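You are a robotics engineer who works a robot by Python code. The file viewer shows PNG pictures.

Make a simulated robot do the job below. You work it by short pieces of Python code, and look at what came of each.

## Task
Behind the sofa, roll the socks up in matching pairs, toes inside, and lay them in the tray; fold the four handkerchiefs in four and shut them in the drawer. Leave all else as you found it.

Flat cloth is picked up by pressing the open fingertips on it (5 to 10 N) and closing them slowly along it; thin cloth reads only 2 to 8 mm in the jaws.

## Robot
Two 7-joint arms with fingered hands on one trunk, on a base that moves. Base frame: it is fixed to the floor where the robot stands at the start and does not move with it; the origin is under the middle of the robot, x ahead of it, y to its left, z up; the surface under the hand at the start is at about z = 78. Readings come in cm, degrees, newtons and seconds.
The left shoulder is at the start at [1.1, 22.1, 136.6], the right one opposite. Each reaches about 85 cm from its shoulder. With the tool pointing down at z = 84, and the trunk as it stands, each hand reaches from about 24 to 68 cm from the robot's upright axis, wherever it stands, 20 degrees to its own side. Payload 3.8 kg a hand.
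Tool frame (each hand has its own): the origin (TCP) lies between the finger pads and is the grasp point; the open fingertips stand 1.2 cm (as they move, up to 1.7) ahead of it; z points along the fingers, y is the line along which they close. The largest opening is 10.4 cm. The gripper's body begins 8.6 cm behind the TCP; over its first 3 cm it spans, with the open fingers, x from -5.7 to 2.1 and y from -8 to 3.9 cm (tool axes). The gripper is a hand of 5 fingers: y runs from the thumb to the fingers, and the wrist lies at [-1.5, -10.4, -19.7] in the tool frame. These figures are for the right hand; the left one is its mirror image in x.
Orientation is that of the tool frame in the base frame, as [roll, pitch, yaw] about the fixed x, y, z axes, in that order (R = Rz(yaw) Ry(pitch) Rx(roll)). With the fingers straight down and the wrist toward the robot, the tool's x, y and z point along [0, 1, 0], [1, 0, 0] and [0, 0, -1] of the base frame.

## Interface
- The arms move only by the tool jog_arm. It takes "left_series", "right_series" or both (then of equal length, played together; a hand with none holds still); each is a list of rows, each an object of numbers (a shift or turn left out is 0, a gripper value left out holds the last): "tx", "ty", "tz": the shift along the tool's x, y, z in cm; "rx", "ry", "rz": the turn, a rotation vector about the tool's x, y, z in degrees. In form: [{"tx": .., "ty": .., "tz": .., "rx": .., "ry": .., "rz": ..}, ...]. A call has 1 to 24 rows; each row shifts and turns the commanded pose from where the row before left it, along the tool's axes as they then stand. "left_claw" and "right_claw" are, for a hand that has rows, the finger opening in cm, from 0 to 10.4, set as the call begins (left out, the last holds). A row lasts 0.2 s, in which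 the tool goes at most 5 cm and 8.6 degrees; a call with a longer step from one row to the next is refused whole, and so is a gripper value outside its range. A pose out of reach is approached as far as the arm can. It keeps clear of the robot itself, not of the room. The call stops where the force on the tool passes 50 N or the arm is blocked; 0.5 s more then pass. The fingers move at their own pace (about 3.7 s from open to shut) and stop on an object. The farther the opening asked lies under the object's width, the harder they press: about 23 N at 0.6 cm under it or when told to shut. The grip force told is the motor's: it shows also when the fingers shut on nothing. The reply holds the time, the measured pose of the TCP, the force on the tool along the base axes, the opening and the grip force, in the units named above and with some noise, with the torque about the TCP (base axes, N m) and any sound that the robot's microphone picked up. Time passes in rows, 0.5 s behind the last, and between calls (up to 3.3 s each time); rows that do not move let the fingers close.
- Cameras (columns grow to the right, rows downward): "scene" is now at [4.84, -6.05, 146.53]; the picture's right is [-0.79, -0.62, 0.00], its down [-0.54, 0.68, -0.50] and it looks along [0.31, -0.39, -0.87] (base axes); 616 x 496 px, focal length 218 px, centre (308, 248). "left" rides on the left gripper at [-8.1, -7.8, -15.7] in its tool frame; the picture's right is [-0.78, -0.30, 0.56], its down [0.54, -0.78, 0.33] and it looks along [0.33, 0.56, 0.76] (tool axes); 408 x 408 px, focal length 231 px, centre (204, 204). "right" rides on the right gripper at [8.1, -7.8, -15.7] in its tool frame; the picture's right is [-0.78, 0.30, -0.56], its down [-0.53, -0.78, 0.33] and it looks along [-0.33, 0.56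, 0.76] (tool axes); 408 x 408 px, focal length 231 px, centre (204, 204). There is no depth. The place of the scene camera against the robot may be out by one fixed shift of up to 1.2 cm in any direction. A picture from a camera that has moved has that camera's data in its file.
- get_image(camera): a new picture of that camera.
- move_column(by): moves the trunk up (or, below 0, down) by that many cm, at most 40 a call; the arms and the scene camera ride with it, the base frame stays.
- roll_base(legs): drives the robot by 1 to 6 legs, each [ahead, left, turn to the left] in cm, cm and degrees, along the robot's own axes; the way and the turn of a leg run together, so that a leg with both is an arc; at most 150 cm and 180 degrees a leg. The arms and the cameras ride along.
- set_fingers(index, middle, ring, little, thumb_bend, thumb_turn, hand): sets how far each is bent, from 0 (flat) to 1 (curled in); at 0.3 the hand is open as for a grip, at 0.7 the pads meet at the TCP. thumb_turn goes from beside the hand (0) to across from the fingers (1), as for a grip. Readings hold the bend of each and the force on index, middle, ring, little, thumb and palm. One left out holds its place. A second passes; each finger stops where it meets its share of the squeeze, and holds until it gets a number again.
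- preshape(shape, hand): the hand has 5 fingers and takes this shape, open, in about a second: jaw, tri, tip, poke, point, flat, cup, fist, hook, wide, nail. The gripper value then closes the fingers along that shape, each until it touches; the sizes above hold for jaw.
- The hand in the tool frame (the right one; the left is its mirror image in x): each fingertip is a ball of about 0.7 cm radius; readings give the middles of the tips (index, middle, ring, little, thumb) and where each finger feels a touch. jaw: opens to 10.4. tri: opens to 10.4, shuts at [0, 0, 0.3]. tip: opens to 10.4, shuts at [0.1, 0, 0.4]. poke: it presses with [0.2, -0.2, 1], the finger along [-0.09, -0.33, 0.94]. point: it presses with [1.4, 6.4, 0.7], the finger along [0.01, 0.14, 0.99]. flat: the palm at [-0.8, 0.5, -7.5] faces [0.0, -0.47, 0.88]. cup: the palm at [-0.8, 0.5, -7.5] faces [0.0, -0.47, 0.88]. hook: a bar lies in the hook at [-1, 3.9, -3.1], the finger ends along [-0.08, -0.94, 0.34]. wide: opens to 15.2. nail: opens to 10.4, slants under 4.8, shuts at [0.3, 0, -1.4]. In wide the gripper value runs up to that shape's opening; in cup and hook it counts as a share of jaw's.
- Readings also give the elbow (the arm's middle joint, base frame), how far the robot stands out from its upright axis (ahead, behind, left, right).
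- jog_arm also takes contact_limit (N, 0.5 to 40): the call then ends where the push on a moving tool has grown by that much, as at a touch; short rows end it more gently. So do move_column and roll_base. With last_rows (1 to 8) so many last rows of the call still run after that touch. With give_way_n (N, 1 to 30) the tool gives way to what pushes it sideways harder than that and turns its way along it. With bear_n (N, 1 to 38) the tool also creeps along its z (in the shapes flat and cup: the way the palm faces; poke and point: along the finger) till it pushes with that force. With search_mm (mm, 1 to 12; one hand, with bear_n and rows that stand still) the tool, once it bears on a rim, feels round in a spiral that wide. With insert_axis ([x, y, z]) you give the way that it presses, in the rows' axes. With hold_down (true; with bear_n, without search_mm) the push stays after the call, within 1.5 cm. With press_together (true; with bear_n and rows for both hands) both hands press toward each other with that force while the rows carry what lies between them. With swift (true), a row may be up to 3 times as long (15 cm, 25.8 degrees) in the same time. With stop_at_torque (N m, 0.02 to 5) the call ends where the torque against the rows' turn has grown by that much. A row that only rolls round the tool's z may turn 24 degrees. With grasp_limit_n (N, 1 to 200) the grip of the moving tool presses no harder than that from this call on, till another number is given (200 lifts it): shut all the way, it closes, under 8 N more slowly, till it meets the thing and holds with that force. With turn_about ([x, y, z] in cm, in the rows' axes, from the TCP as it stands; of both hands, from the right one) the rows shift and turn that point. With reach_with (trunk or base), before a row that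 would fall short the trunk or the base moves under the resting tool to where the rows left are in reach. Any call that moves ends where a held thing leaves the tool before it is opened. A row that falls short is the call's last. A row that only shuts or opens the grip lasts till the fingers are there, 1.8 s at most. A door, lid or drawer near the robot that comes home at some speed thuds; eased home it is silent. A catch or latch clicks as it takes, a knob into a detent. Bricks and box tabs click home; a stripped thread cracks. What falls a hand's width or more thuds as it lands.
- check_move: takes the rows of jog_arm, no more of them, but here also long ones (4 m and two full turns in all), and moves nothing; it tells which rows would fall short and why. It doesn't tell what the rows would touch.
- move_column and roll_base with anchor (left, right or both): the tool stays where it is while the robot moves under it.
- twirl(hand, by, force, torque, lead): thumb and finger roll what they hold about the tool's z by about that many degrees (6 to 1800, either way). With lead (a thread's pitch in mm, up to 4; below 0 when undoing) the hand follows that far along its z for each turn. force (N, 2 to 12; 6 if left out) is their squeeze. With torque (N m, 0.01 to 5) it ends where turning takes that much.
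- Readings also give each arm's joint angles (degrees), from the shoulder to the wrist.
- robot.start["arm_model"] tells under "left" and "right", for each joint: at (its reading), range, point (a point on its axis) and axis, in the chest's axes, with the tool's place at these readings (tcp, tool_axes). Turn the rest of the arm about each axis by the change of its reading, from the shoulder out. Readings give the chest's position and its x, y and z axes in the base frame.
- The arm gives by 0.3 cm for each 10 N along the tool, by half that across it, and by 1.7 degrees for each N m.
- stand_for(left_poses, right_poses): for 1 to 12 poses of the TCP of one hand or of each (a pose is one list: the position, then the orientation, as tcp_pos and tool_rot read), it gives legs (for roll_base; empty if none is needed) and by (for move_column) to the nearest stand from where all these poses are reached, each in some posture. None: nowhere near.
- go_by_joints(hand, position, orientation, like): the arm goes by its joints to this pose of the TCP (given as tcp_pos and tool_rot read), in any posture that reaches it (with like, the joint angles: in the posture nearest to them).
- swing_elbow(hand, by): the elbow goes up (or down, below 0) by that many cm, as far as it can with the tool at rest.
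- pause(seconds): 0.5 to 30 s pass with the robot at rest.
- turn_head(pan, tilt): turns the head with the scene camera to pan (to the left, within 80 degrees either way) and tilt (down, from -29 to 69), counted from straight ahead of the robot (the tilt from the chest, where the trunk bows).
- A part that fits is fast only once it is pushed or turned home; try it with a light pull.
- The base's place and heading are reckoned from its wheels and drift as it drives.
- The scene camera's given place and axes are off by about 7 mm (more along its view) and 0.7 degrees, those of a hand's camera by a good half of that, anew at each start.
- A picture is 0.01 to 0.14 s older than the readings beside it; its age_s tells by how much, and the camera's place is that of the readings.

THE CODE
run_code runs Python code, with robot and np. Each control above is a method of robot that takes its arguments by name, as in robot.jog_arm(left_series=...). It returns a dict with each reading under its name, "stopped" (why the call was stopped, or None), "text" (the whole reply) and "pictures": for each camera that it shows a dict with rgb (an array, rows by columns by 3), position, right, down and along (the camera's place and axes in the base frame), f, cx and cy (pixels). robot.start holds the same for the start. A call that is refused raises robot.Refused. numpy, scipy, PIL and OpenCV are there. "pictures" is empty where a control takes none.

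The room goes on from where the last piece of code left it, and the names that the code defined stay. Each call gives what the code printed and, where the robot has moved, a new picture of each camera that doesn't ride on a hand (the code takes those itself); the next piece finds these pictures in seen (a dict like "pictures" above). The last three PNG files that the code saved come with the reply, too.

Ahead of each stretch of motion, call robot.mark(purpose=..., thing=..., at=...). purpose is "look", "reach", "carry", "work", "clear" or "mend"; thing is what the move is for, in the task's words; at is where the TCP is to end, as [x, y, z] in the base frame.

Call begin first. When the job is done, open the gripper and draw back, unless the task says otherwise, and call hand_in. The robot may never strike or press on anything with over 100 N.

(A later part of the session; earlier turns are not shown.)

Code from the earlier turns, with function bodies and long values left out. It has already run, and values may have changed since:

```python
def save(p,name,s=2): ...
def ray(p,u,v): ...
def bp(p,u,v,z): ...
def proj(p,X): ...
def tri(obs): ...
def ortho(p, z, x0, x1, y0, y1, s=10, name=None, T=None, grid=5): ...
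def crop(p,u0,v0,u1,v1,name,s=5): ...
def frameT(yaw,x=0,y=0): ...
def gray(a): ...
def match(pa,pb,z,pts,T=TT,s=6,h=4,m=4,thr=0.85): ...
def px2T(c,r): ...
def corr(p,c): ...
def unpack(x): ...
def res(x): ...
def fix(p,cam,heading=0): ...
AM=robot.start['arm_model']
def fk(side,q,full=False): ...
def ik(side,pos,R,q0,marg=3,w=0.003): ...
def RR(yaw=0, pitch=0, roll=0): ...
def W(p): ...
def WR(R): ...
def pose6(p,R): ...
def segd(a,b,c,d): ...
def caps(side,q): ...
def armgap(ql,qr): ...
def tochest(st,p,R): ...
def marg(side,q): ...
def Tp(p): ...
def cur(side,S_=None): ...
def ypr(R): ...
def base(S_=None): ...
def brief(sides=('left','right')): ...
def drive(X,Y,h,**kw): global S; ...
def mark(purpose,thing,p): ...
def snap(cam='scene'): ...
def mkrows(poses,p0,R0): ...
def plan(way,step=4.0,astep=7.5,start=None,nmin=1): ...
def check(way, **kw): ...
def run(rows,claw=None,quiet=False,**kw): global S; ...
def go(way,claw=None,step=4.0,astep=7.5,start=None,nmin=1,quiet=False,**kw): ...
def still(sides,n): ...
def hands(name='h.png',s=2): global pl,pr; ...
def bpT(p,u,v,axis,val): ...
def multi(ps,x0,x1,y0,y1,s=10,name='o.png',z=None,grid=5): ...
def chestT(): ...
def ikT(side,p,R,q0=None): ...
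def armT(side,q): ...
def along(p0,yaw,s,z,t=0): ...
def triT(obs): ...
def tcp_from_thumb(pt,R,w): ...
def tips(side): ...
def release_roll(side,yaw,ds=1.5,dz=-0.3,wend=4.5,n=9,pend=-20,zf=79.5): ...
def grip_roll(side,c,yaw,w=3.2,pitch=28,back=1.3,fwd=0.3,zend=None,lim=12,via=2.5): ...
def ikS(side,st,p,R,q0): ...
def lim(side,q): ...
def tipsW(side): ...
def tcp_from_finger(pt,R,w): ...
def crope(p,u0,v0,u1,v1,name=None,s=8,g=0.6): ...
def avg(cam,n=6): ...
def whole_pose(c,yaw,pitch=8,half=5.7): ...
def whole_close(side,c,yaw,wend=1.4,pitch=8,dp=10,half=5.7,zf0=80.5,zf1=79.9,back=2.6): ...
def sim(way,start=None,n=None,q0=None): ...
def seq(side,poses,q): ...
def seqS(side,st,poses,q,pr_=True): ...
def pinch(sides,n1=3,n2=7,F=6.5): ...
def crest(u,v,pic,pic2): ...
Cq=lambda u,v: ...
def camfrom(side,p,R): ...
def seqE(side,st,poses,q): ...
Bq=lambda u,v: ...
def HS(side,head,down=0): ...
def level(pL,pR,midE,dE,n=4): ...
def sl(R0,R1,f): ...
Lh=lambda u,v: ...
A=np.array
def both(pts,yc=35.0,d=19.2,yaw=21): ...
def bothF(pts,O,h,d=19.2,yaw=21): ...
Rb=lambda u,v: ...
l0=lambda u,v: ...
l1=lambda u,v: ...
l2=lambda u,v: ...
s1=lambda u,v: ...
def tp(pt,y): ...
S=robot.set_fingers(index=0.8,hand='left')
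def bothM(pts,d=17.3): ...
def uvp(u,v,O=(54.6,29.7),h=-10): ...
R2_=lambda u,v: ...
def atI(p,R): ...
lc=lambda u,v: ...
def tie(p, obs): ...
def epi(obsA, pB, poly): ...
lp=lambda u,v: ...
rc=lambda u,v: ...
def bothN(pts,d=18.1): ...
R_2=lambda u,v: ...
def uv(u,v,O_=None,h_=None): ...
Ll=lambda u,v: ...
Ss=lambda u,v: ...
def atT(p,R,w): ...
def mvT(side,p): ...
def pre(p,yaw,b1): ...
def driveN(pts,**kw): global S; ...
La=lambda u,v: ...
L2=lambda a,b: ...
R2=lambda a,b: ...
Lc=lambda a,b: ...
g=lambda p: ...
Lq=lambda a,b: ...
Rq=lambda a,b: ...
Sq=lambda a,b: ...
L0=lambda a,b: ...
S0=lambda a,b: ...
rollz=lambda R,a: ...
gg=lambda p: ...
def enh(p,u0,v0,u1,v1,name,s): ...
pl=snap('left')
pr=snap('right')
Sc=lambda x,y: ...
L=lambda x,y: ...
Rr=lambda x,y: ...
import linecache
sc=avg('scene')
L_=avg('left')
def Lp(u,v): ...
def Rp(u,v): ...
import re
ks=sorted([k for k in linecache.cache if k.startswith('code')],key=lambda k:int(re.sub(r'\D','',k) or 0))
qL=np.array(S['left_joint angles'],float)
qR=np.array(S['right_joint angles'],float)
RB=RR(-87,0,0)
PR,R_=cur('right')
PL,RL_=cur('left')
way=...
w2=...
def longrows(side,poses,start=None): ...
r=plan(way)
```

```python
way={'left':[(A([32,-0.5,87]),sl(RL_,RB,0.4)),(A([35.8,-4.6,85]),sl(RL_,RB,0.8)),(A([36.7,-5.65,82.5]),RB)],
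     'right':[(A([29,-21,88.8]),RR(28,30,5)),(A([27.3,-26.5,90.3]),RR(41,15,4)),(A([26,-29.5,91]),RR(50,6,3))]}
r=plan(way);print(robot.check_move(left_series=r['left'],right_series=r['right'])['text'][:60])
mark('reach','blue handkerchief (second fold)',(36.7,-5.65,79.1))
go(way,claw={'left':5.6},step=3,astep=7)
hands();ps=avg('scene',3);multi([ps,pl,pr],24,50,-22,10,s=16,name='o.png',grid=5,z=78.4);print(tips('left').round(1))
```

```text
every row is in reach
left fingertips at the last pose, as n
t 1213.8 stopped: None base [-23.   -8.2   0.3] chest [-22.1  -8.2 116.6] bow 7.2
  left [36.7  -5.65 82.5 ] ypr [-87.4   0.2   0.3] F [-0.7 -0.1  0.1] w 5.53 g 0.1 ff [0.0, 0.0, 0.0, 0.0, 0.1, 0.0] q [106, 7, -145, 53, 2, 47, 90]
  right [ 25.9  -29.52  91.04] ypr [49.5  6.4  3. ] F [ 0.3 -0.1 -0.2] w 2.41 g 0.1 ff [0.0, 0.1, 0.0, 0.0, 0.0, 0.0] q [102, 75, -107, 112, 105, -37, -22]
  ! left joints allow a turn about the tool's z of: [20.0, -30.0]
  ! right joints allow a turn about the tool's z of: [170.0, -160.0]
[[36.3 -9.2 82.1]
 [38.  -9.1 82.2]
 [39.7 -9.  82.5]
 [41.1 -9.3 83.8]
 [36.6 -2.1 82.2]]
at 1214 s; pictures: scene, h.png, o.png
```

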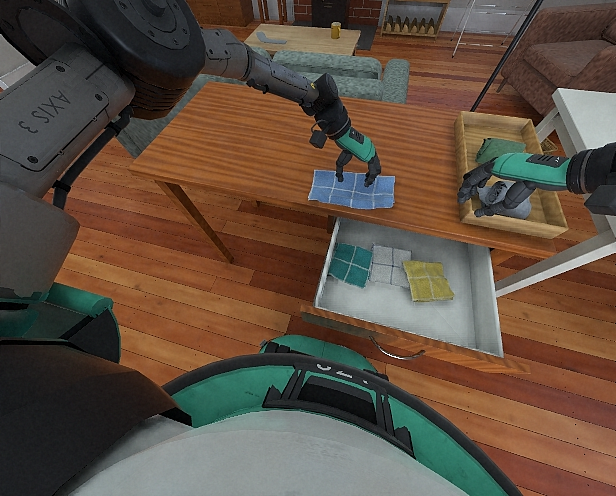

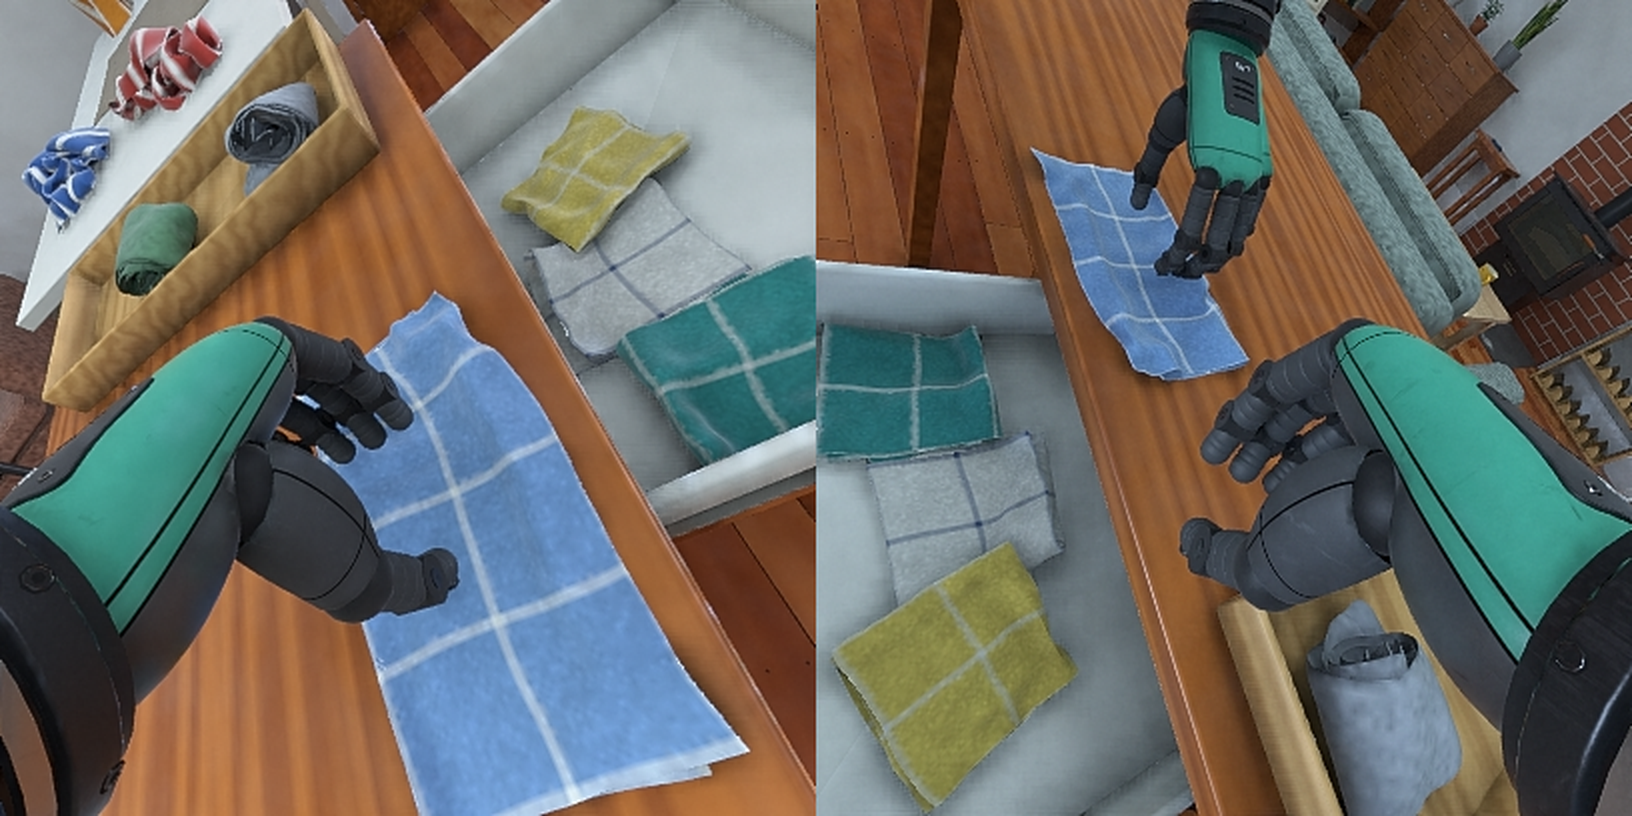

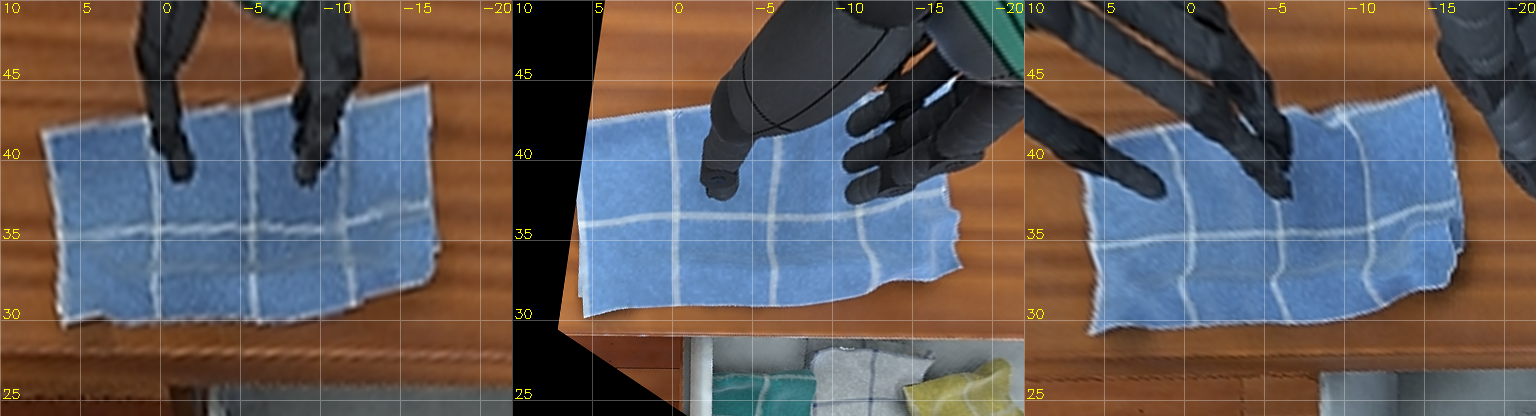

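```python
print(AM['left']['range'])
print([np.round(proj(pl,W(t)),0)*2 for t in tips('left')])
rest=[(A([37,-6.05,79.0]),RB),(A([37,-6.05,86]),RB),(A([35,-6.3,93]),RB),(A([22,-10,92]),RR(-90,0)),(A([11,-14,82]),RR(-90,0)),(A([10.4,-15,75]),RR(-90,-2)),(A([10.4,-25,73.7]),RR(-90,-15)),(A([10.4,-35,66.9]),RR(-90,-9))]
t=robot.check_move(left_series=longrows('left',rest))['text'];print(t[:400])
Q=sim({'left':rest},n=2)
```

```text
[[-66.0, 170.0], [-23.0, 147.0], [-147.0, 147.0], [2.0, 144.0], [-164.0, 164.0], [-115.0, 115.0], [-172.0, 172.0]]
[array([398., 418.]), array([370., 434.]), array([338., 452.]), array([298., 454.]), array([438., 570.])]
every row is in reach
left fingertips at the last pose, as now bent (base frame): [[-3.6, -39.5, 66.0], [-2.0, -40.1, 66.0], [-0.4, -40.7, 66.4], [0.7, -41.7, 67.5], [-0.7, -33.2, 67.2]]
 0 l [37. -6. 79.] e0.0 3j3 [ 100    5 -144   45    1   48   89] gap 20.9
 2 l [37. -6. 87.] e0.0 3j3 [ 111    8 -144   55    0   49   94] gap 18.7
 4 l [34. -6. 93.] e0.0 3j3 [ 123   11 -144   69    0   47   99] gap 17.1
 6 l [27. -8. 93.] e0.0 3j3 [ 131   15 -144   90   -1   35  101] gap 13.5
 8 l [ 20. -11.  91.] e0.0 3j3 [ 136   15 -144  106   -1   23  103] gap 11.9
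10 l [ 13. -13.  86.] e0.0 4j3 [ 131   12 -143  116   -1    8  103] gap 13.3
12 l [ 11. -14.  79.] e0.0 4j3 [ 120    6 -143  113   -3   -1  101] gap 16.0
14 l [ 10. -17.  74.] e0.1 3j3 [ 114   -5 -144  104   58   -3   46] gap 15.3
16 l [ 10. -26.  74.] e0.0 11j2 [ 100  -12 -129   84   97  -29    3] gap 8.6
18 l [ 10. -32.  70.] e0.0 3j2 [  86  -20 -126   65   96  -31   -5] gap 7.2
19 l [ 10. -35.  67.] e0.0 3j2 [  65  -20 -106   51   75  -41  -15] gap 7.5
at 1214 s; pictures: scene
```

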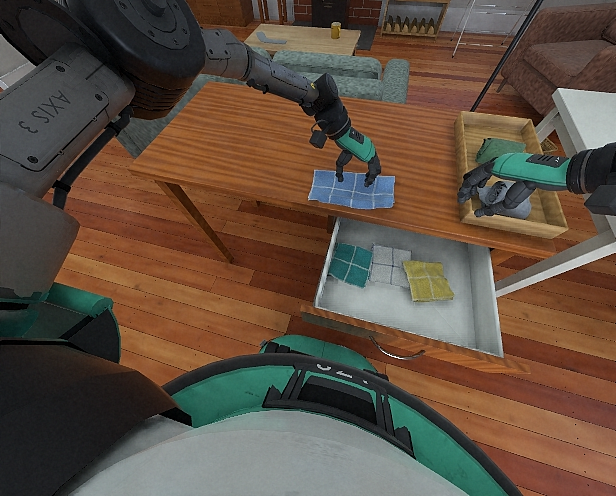

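```python
RB=RR(-88,0,0)
go({'left':[(A([37.0,-6.2,79.8]),RB)]},step=1.6,quiet=True,grasp_limit_n=19)
mark('work','blue handkerchief (second fold)',(37.0,-6.2,79))
pinch(['left'],F=9,n2=9)
print(S['left_fingertips'])
go({'left':[(A([37.0,-6.2,82.0]),RB)]},step=1.0,grasp_limit_n=14)
print(S['left_fingertips'])
hands();ps=avg('scene',2);crop(ps,295,140,415,230,'s.png',9);crop(pr,95,60,225,205,'r.png',7)
```

```text
contact z [np.float64(79.3)]
t 1220.5 stopped: None base [-23.   -8.2   0.3] chest [-22.1  -8.2 116.6] bow 7.2
  left [37.21 -6.22 79.35] ypr [-87.8  -0.    0.3] F [-0.2  0.  10.1] w 0.0 g 19.2 ff [0.0, 0.1, 0.0, 0.1, 0.0, 0.1] q [98, 6, -138, 44, -7, 49, 92]
  ! left joints allow a turn about the tool's z of: [10.0, -30.0]
[[-0.76, 0.22, 0.4], [0.92, -0.02, 0.37], [2.8, -0.02, 0.03], [4.15, 0.1, -1.15], [-0.24, -1.38, 0.34]]
t 1221.6 stopped: None base [-23.   -8.2   0.3] chest [-22.   -8.2 116.5] bow 7.3
  left [36.86 -6.21 81.45] ypr [-87.9  -0.1   0. ] F [-0.4 -0.5  0.3] w 0.0 g 14.3 ff [0.0, 0.0, 0.1, 0.1, 0.0, 0.0] q [101, 9, -134, 50, -13, 48, 96]
  ! left joints allow a turn about the tool's z of: [10.0, -30.0]
[[-0.19, 0.27, 0.44], [1.3, -0.01, 0.4], [2.8, -0.02, 0.03], [4.15, 0.1, -1.15], [-0.04, -1.14, 0.32]]
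at 1222 s; pictures: scene, h.png, s.png, r.png
```

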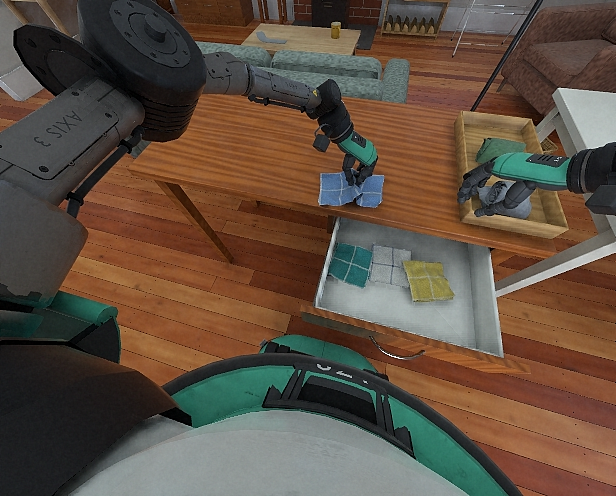

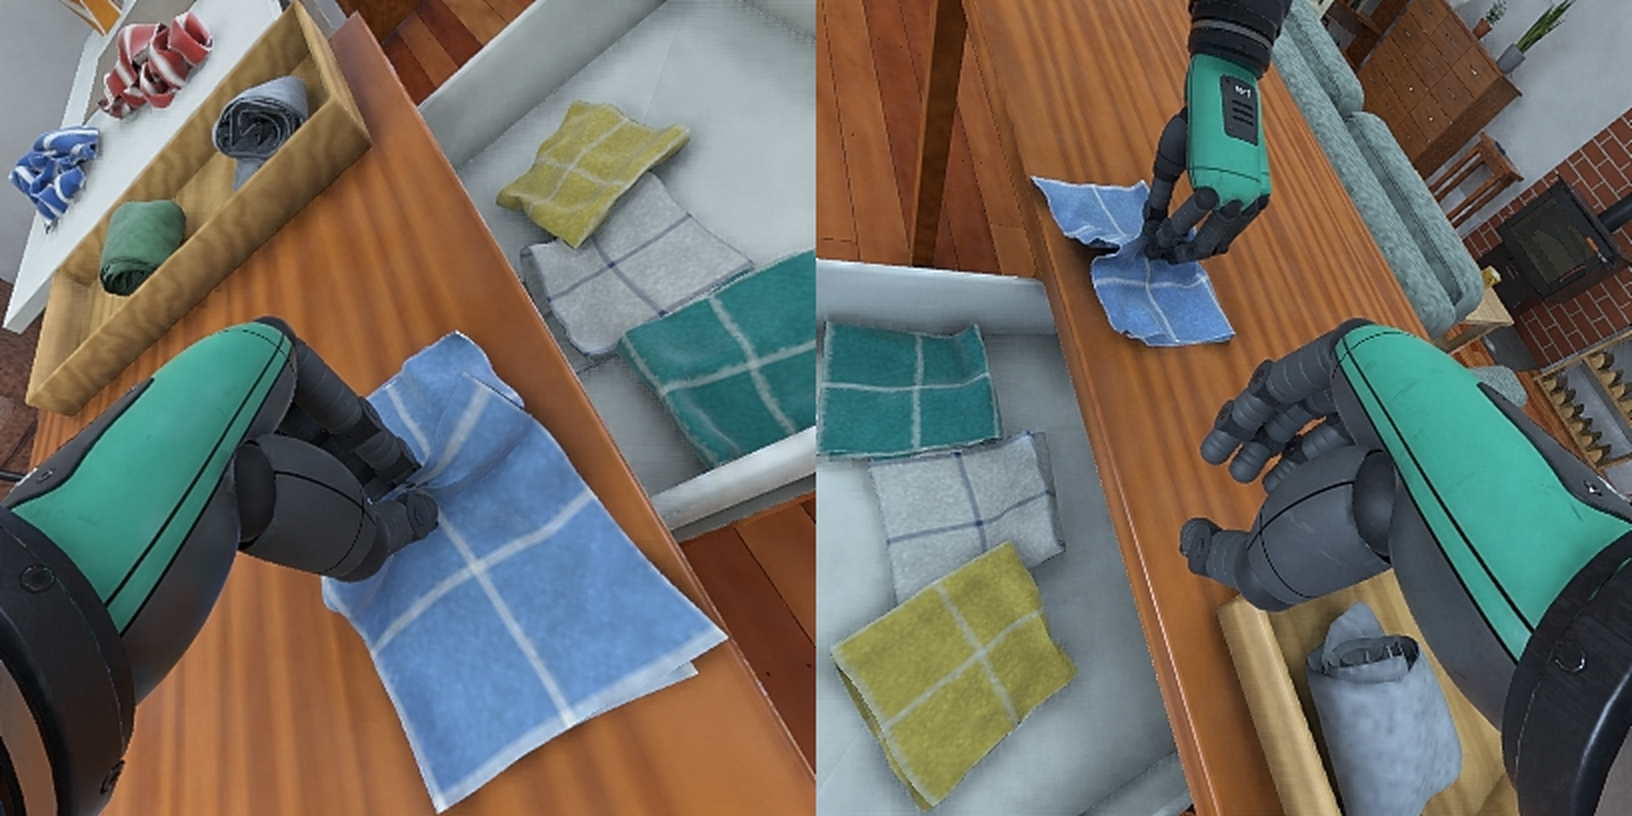

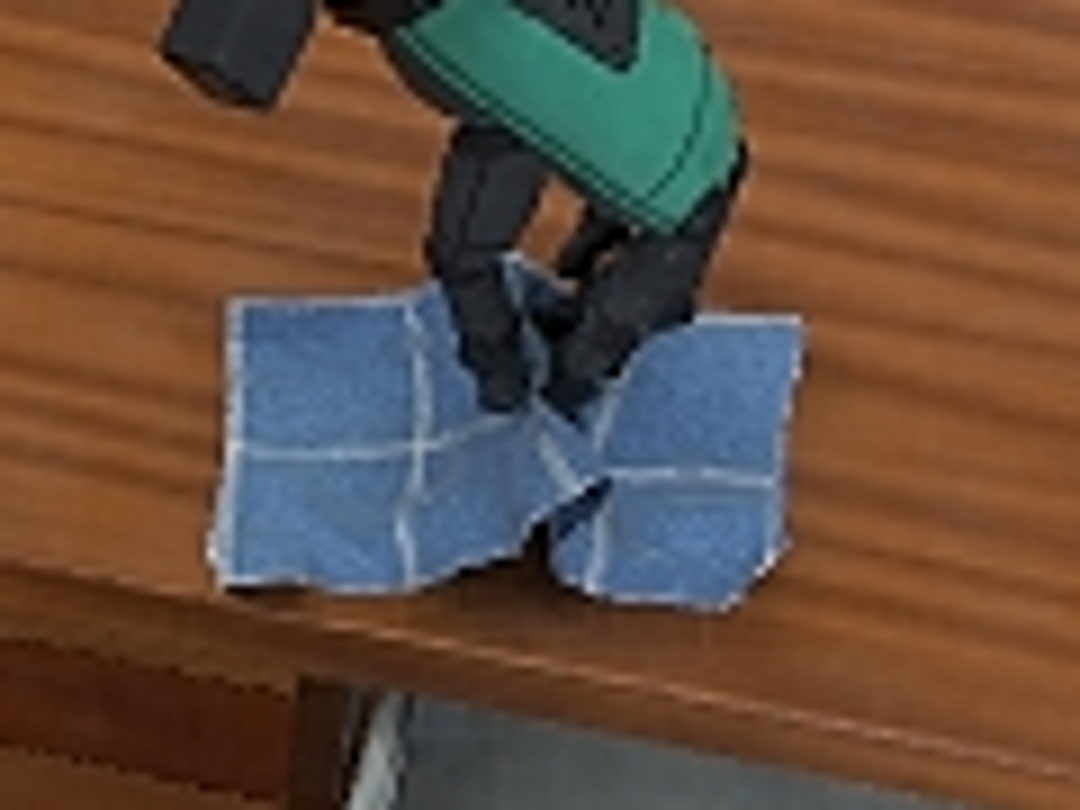

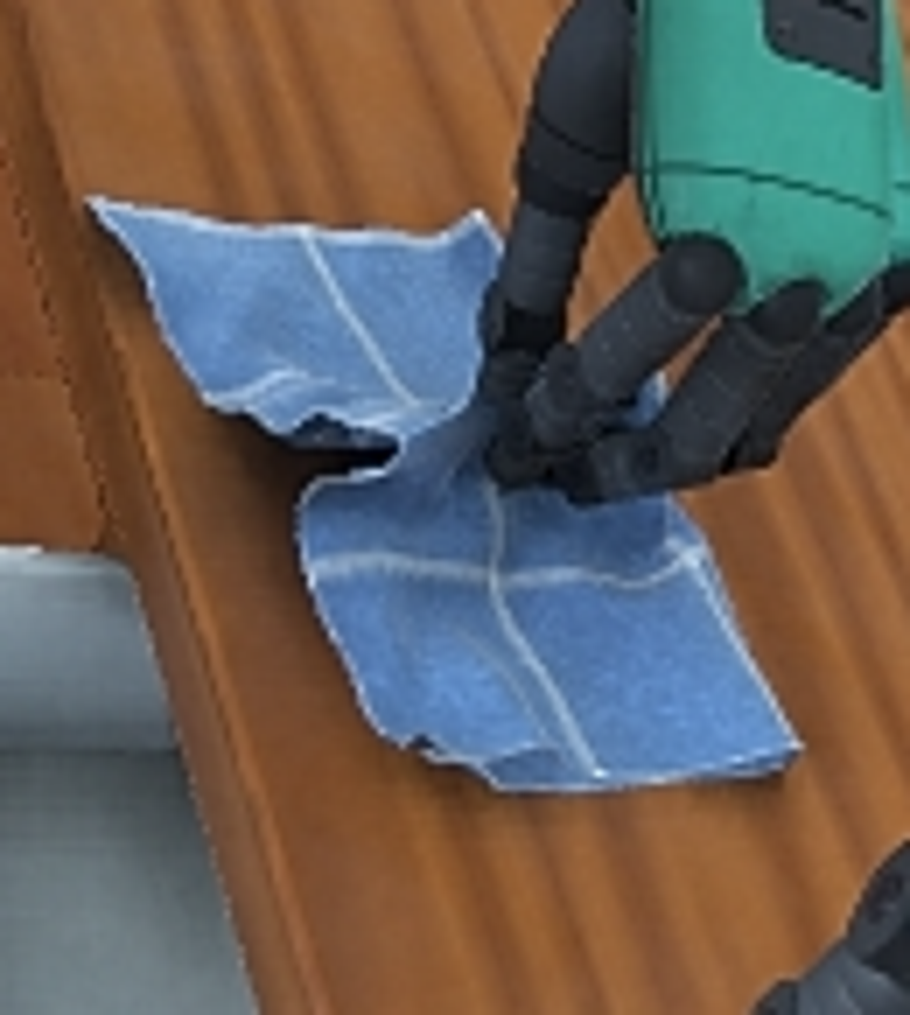

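```python
PR,R_=cur('right');pR_=A([12.6,-45.7,93])
way={'left':[(A([36.9,-6.2,86]),RB),(A([36.5,-6.2,90]),RB),(A([35,-6.4,93.2]),RR(-89,0))],'right':[(PR+(pR_-PR)*f,sl(R_,RR(62,-2),f)) for f in (0.3,0.65,1)]}
r=plan(way);print(robot.check_move(left_series=r['left'],right_series=r['right'])['text'][:120])
mark('carry','blue handkerchief',(10.4,-27,67))
go(way,step=2.0)
print(S['left_fingertips'])
ps=avg('scene',3);hands();crop(ps,295,90,415,230,'s.png',7);crop(pr,130,20,290,180,'r.png',6)
```

```text
every row is in reach
left fingertips at the last pose, as now bent (base frame): [[30.6, -18.0, 92.8], [32.0, -18.2, 92
t 1224.3 stopped: None base [-23.   -8.2   0.3] chest [-22.1  -8.2 116.5] bow 7.3
  left [35.02 -6.39 93.28] ypr [-89.1  -0.   -0.5] F [-0.3 -0.2  0.1] w 0.0 g 14.0 ff [0.0, 0.0, 0.1, 0.1, 0.1, 0.1] q [114, 18, -127, 64, -23, 53, 109]
  right [ 12.49 -45.67  93.07] ypr [61.9 -1.8 -0.3] F [ 0.1 -0.4  0.1] w 2.41 g 0.0 ff [0.0, 0.0, 0.1, 0.0, 0.0, 0.1] q [106, 107, -102, 119, 114, -66, -56]
  ! left joints allow a turn about the tool's z of: [30.0, -40.0]
  ! right joints allow a turn about the tool's z of: [70.0, -150.0]
[[-0.19, 0.27, 0.44], [1.3, -0.01, 0.4], [2.8, -0.02, 0.03], [4.15, 0.1, -1.15], [-0.04, -1.14, 0.32]]
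at 1226 s; pictures: scene, h.png, s.png, r.png
```

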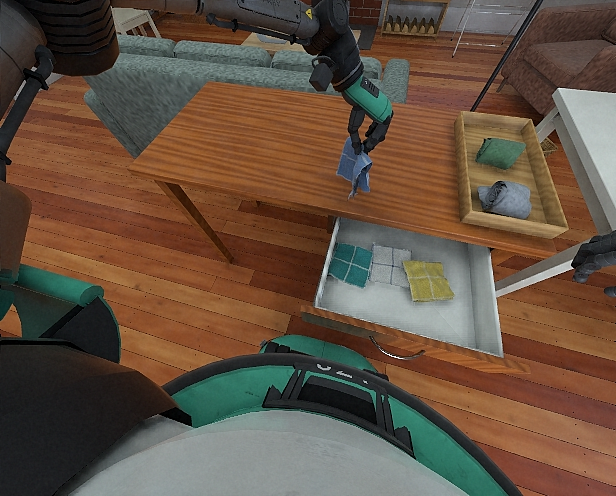

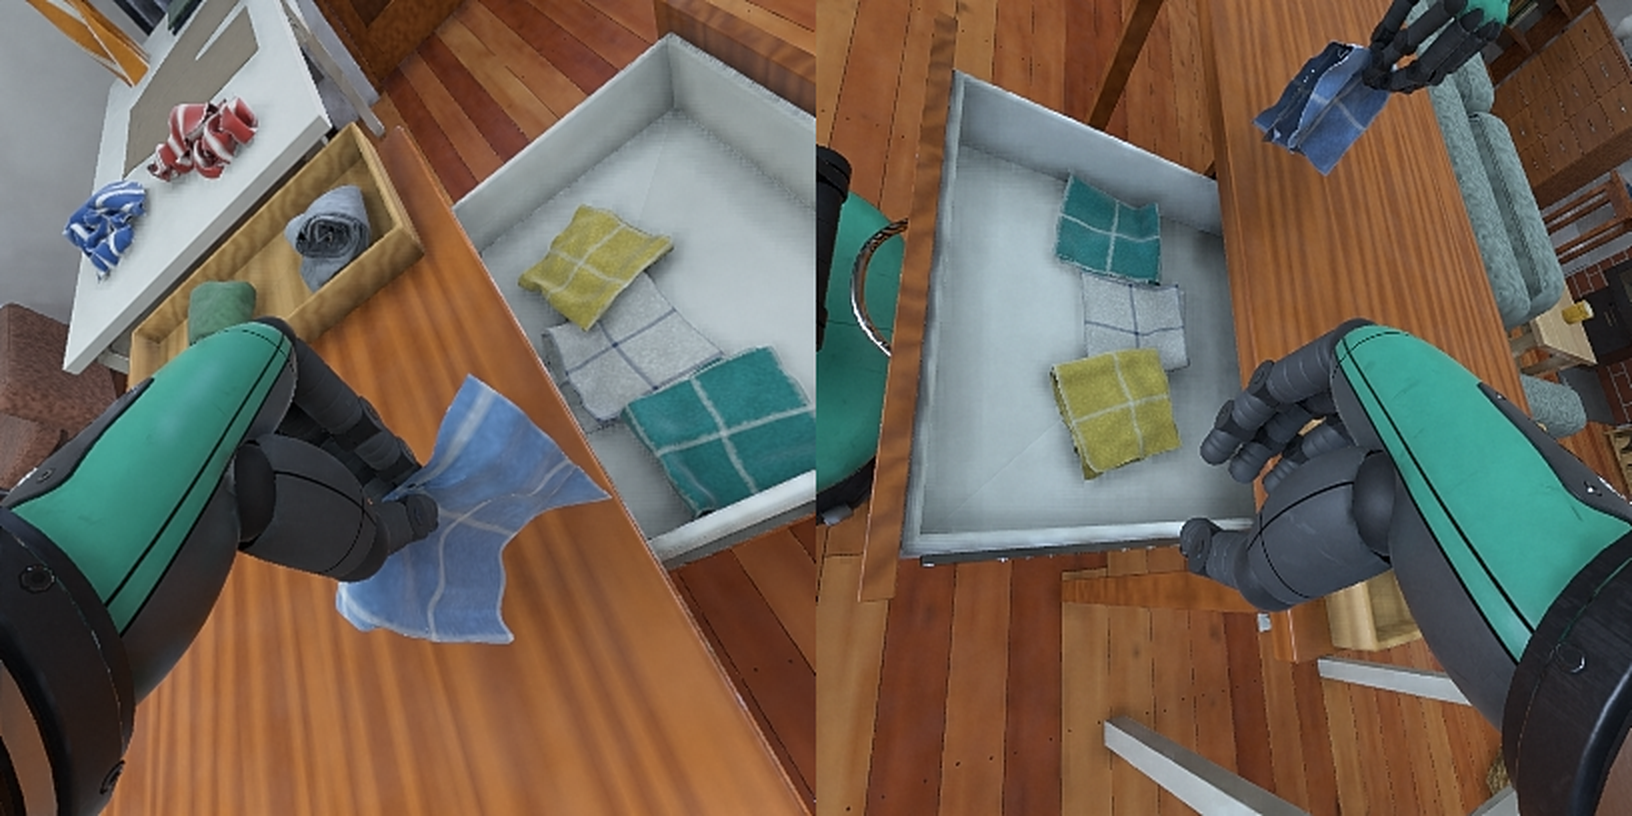

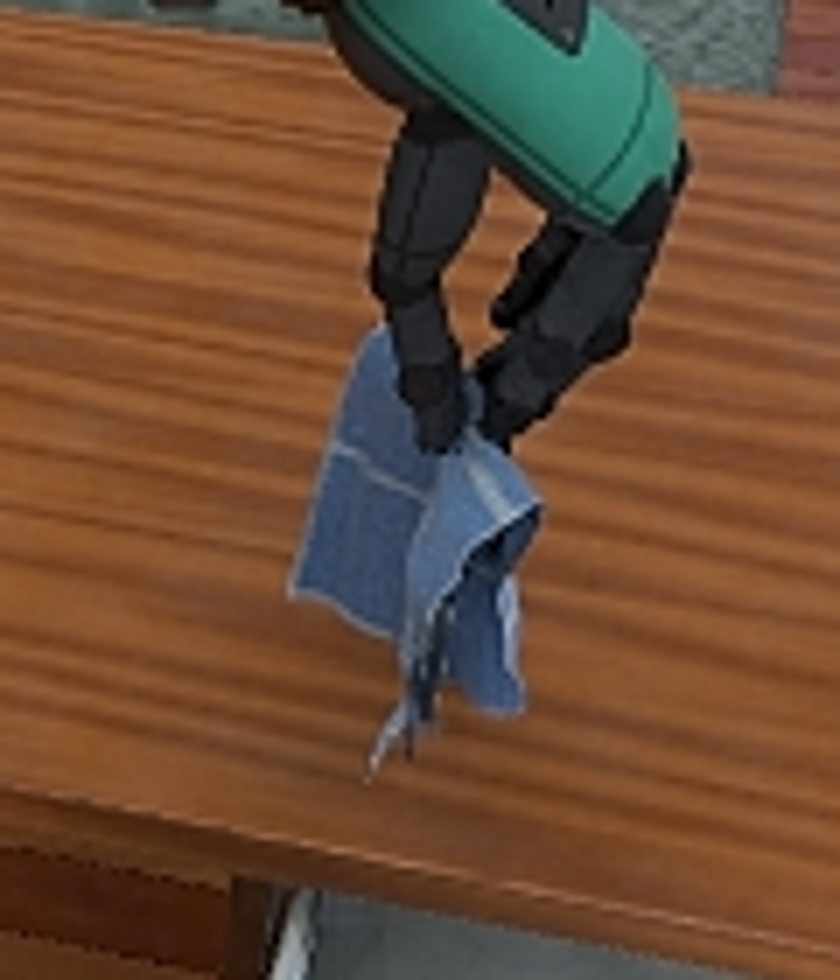

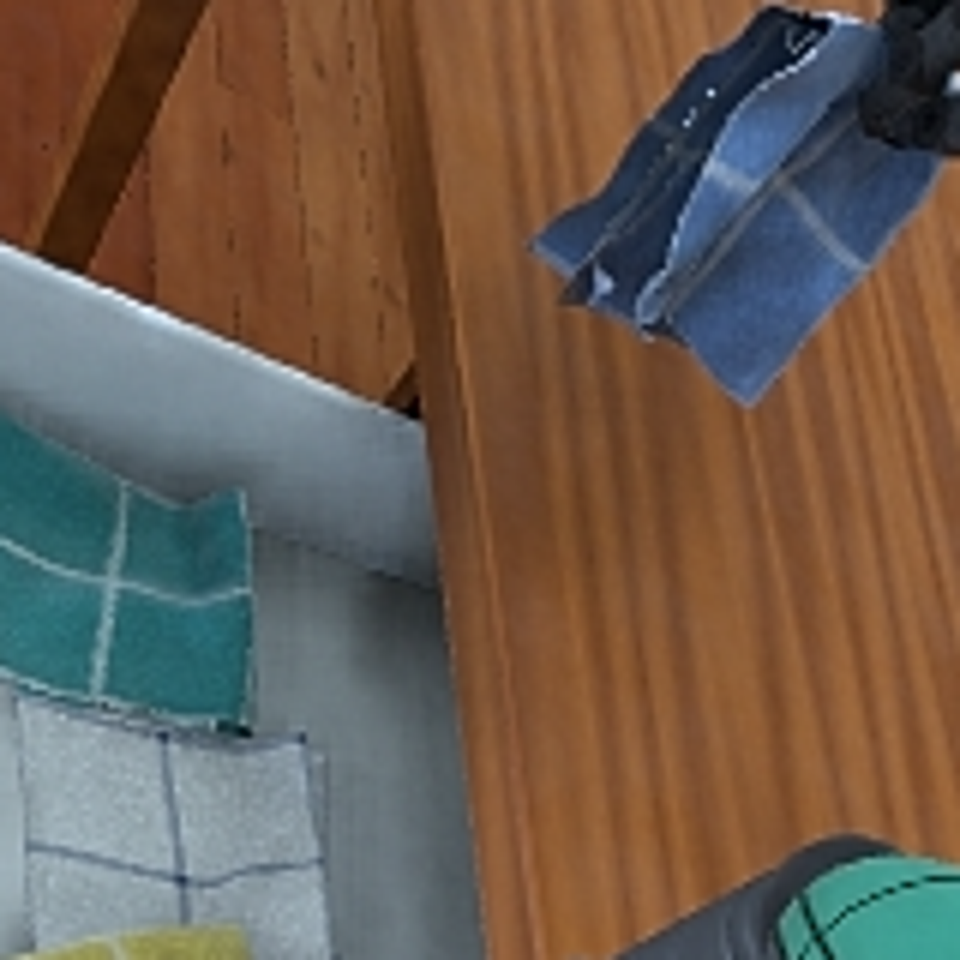

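```python
Sc=lambda x,y:(ps,295+x/7-.43,90+y/7-.43);L=lambda x,y:(pl,x/2,y/2);Rr=lambda x,y:(pr,130+x/6-.42,20+y/6-.42)
F_={'A thumb fold corner':[Sc(292,597),L(512,640)],'B thumb hem corner':[Sc(368,778),L(608,496),Rr(532,243)],'B2 inner':[Sc(410,755),Rr(560,300)],'C ridge hem':[Sc(540,503),L(470,375),Rr(832,17)],'D finger hem corner':[Sc(522,710),Rr(642,320)],'F ridge fold':[Sc(385,325),L(337,595)],'thumb line end':[Sc(400,640),L(503,548)],'thumb 6cm fold':[Sc(337,447),L(432,638)]}
for k,v in F_.items(): print(k,triT(v))
for Y in (-4,-6,-8): print('E',bpT(*Rr(748,405),1,Y).round(1), 'fline',bpT(*Rr(668,318),1,Y).round(1))
pr2=avg('right',5);enh(pr2,212,14,295,92,'r.png',12)
ps2=avg('scene',6);enh(ps2,330,130,380,204,'s.png',13)
```

```text
A thumb fold corner (array([37.36, -0.41, 82.19]), np.float64(2.5))
B thumb hem corner (array([28.67, -4.9 , 82.05]), np.float64(7.3))
B2 inner (array([29.86, -6.02, 81.7 ]), np.float64(2.6))
C ridge hem (array([29.81, -8.22, 94.13]), np.float64(8.4))
D finger hem corner (array([30.38, -9.51, 84.63]), np.float64(2.1))
F ridge fold (array([38.  , -2.68, 94.39]), np.float64(8.8))
thumb line end (array([35.65, -4.94, 82.59]), np.float64(1.7))
thumb 6cm fold (array([38.48, -1.25, 88.52]), np.float64(2.1))
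E [40.7 -4.  79.8] fline [34.9 -4.  81.4]
E [39.  -6.  81.1] fline [33.4 -6.  82.6]
E [37.2 -8.  82.4] fline [31.9 -8.  83.9]
at 1226 s; pictures: r.png, s.png
```

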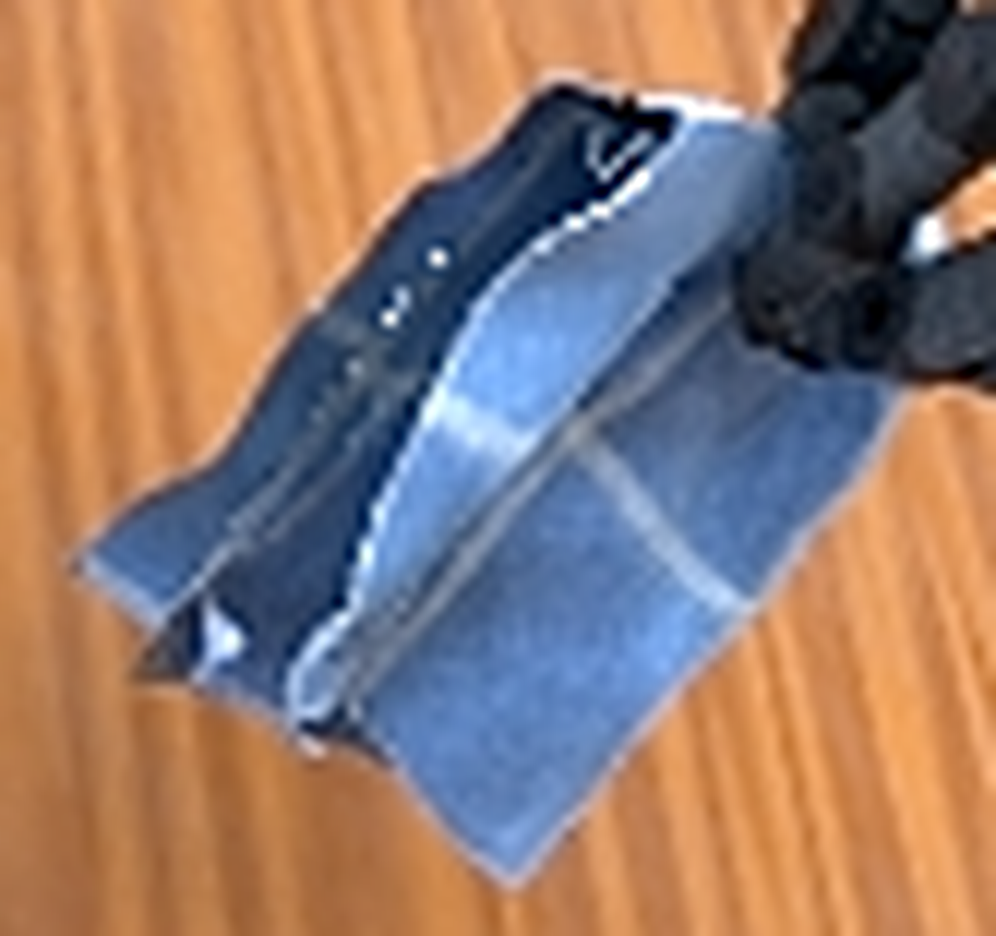

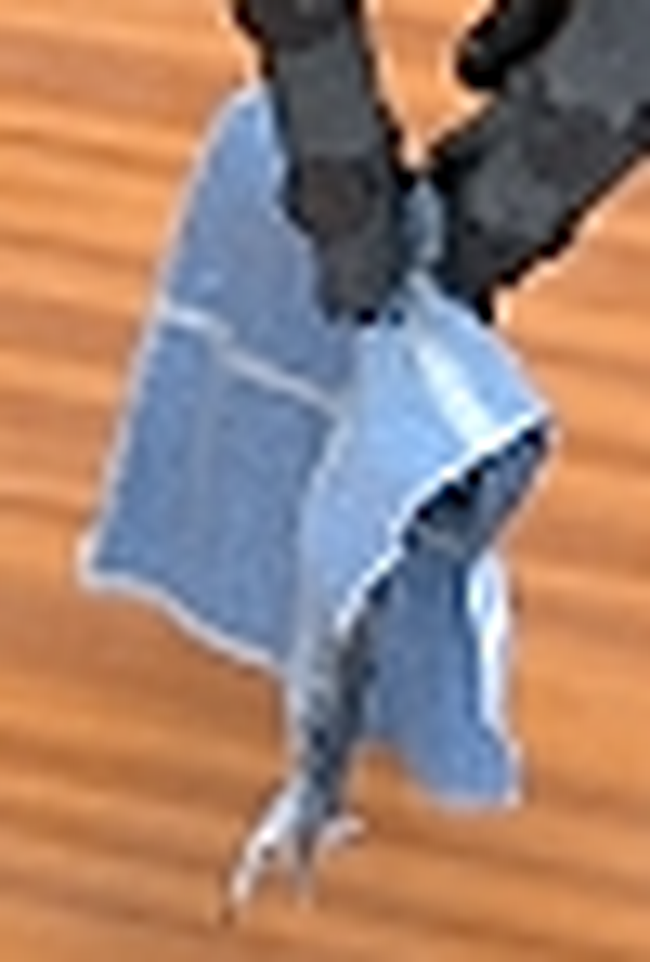

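```python
Xt=10.4;yw=-110
wA=[(A([25,-10.5,92.8]),RR(-97,0)),(A([15.5,-14.5,89]),RR(-105,-1)),(A([11,-16,82]),RR(yw,-2)),(A([Xt,-16,76.8]),RR(yw,-2))]
wB=[(A([Xt,-16.8,75.1]),RR(yw,-2)),(A([Xt,-19.5,73.9]),RR(yw,-4)),(A([Xt,-22.8,72.2]),RR(yw,-6))]
wC=[(A([Xt,-26,70]),RR(yw,-8)),(A([Xt,-28,67.9]),RR(yw,-9)),(A([Xt,-28.7,66.9]),RR(yw,-9)),(A([Xt,-35,66.9]),RR(yw,-9))]
print(robot.check_move(left_series=longrows('left',wA+wB+wC))['text'][:500])
Q=sim({'left':wA+wB+wC},n=1)
qL=np.array(S['left_joint angles'],float)
for b in [(-23,-8.2,0),(-23,-14,0),(-22,-16,0),(-23,-14,-10),(-24,-10,-12)]:
    print(b);seqS('left',b,wA+wB+wC,qL)
```

```text
left hand would fall short: row 11 (row 11: joint 2 at its end (1 is at the shoulder); short by 1.1 cm and 0.0 degrees; the last pose is in reach with the trunk moved by -5.0 cm; with reach_with the robot looks for a place from which the rows are in reach)
left fingertips at the last pose, as now bent (base frame): [[-2.2, -36.5, 66.3], [-1.0, -37.2, 66.4], [0.2, -38.3, 66.8], [1.1, -39.4, 67.9], [-1.1, -35.5, 66.6]]
 0 l [31. -8. 93.] e0.0 19j3 [ 117   20 -128   75  -24   48  110] gap 32.2
 1 l [28. -9. 93.] e0.0 19j3 [ 120   21 -128   84  -25   44  112] gap 30.9
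 2 l [ 24. -11.  93.] e0.0 18j3 [ 122   21 -129   91  -26   40  113] gap 28.2
 3 l [ 21. -12.  92.] e0.0 18j3 [ 124   20 -129   97  -27   36  115] gap 25.7
 4 l [ 17. -14.  90.] e0.0 17j3 [ 124   18 -130  102  -28   32  116] gap 23.6
 5 l [ 14. -15.  88.] e0.0 16j3 [ 123   15 -131  105  -29   28  116] gap 22.4
 6 l [ 12. -16.  85.] e0.0 15j3 [ 120   12 -132  106  -31   24  116] gap 22.2
 7 l [ 11. -16.  81.] e0.0 13j3 [ 116    9 -134  105  -33   21  114] gap 23.1
 8 l [ 10. -16.  77.] e0.0 11j3 [ 110    7 -136  102  -34   18  112] gap 24.7
 9 l [ 10. -18.  74.] e0.0 10j3 [ 106    1 -137   96  -34   17  113] gap 24.0
10 l [ 10. -22.  73.] e0.0 9j3 [ 104   -8 -138   88  -33   17  117] gap 21.0
11 l [ 10. -25.  71.] e0.0 7j2 [ 100  -16 -139   78  -33   19  120] gap 18.2
12 l [ 10. -28.  68.] e0.0 3j2 [  92  -20 -138   67  -42   24  125] gap 16.3
13 l [ 10. -31.  67.] e0.0 3j2 [  81  -20 -128   56  -61   33  132] gap 14.4
14 l [ 10. -35.  67.] e0.8 3j2 [  56  -20  -91   46 -107   52  132] gap 11.4
14 l [ 10. -35.  67.] e0.8 3j2 [  56  -20  -91   46 -107   52  132] gap 11.4
(-23, -8.2, 0)
   left 0.0/18j3 0.0/16j3 0.0/13j3 0.0/10j3 0.0/10j3 0.0/9j3 0.0/9j3 0.0/5j2 0.0/3j2 0.0/3j2 0.7/3j2 [  57  -20  -91   46 -106   52  132]
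(-23, -14, 0)
   left 0.0/16j3 0.0/13j3 0.0/10j3 0.0/8j3 0.0/8j3 0.0/7j3 0.0/7j3 0.0/6j3 0.0/5j3 0.0/4j3 0.0/3j2 [  86  -20 -134   61  -50   28  129]
(-22, -16, 0)
   left 0.0/15j3 0.0/12j3 0.0/8j3 0.0/6j3 0.0/6j3 0.0/6j3 0.0/5j3 0.0/4j3 0.0/3j3 0.0/3j3 0.0/3j2 [  92  -20 -140   69  -42   21  126]
(-23, -14, -10)
   left 0.0/7j3 0.0/4j3 0.0/3j3 0.0/3j3 0.0/3j3 0.0/3j3 0.0/3j3 0.0/3j3 0.0/3j3 0.0/3j3 0.0/7j3 [  93  -13 -140   72  -45   18  133]
(-24, -10, -12)
   left 0.0/8j3 0.0/6j3 0.0/4j3 0.0/3j3 0.0/3j3 0.0/3j3 0.0/3j3 0.0/3j3 0.0/3j3 0.0/3j3 0.0/5j3 [  91  -18 -142   62  -35   22  127]
at 1226 s; pictures: scene
```

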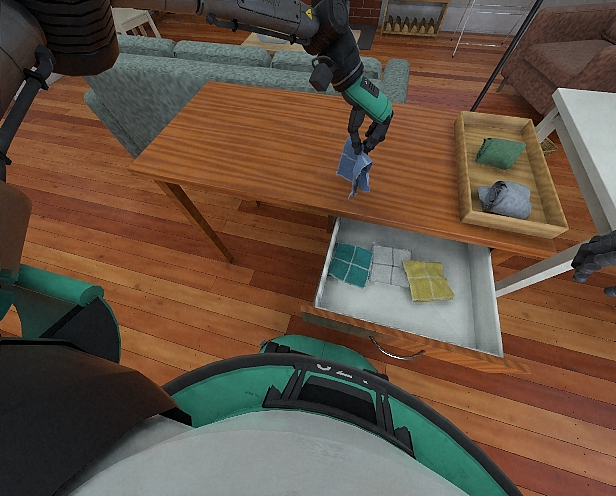

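```python
mark('carry','blue handkerchief',(Xt,-28.7,66.9))
go({'left':wA},step=3.0,astep=6)
print(S['left_fingertips'])
ps=avg('scene',3);hands();pr=avg('right',3);pl=avg('left',3)
enh(ps,320,235,420,335,'s.png',9);enh(pr,60,70,200,210,'r.png',7)
```

```text
t 1228.7 stopped: None base [-23.   -8.2   0.3] chest [-22.   -8.2 116.5] bow 7.3
  left [ 10.45 -16.01  76.61] ypr [-109.9   -1.9    0. ] F [-0.3 -0.1  0.3] w 0.0 g 14.6 ff [0.0, 0.1, 0.0, 0.0, 0.1, 0.1] q [104, 12, -130, 101, -54, 22, 126]
  ! left joints allow a turn about the tool's z of: [300.0, -20.0]
[[-0.19, 0.27, 0.44], [1.3, -0.01, 0.4], [2.8, -0.02, 0.03], [4.15, 0.1, -1.15], [-0.04, -1.14, 0.32]]
at 1229 s; pictures: scene, h.png, s.png, r.png
```

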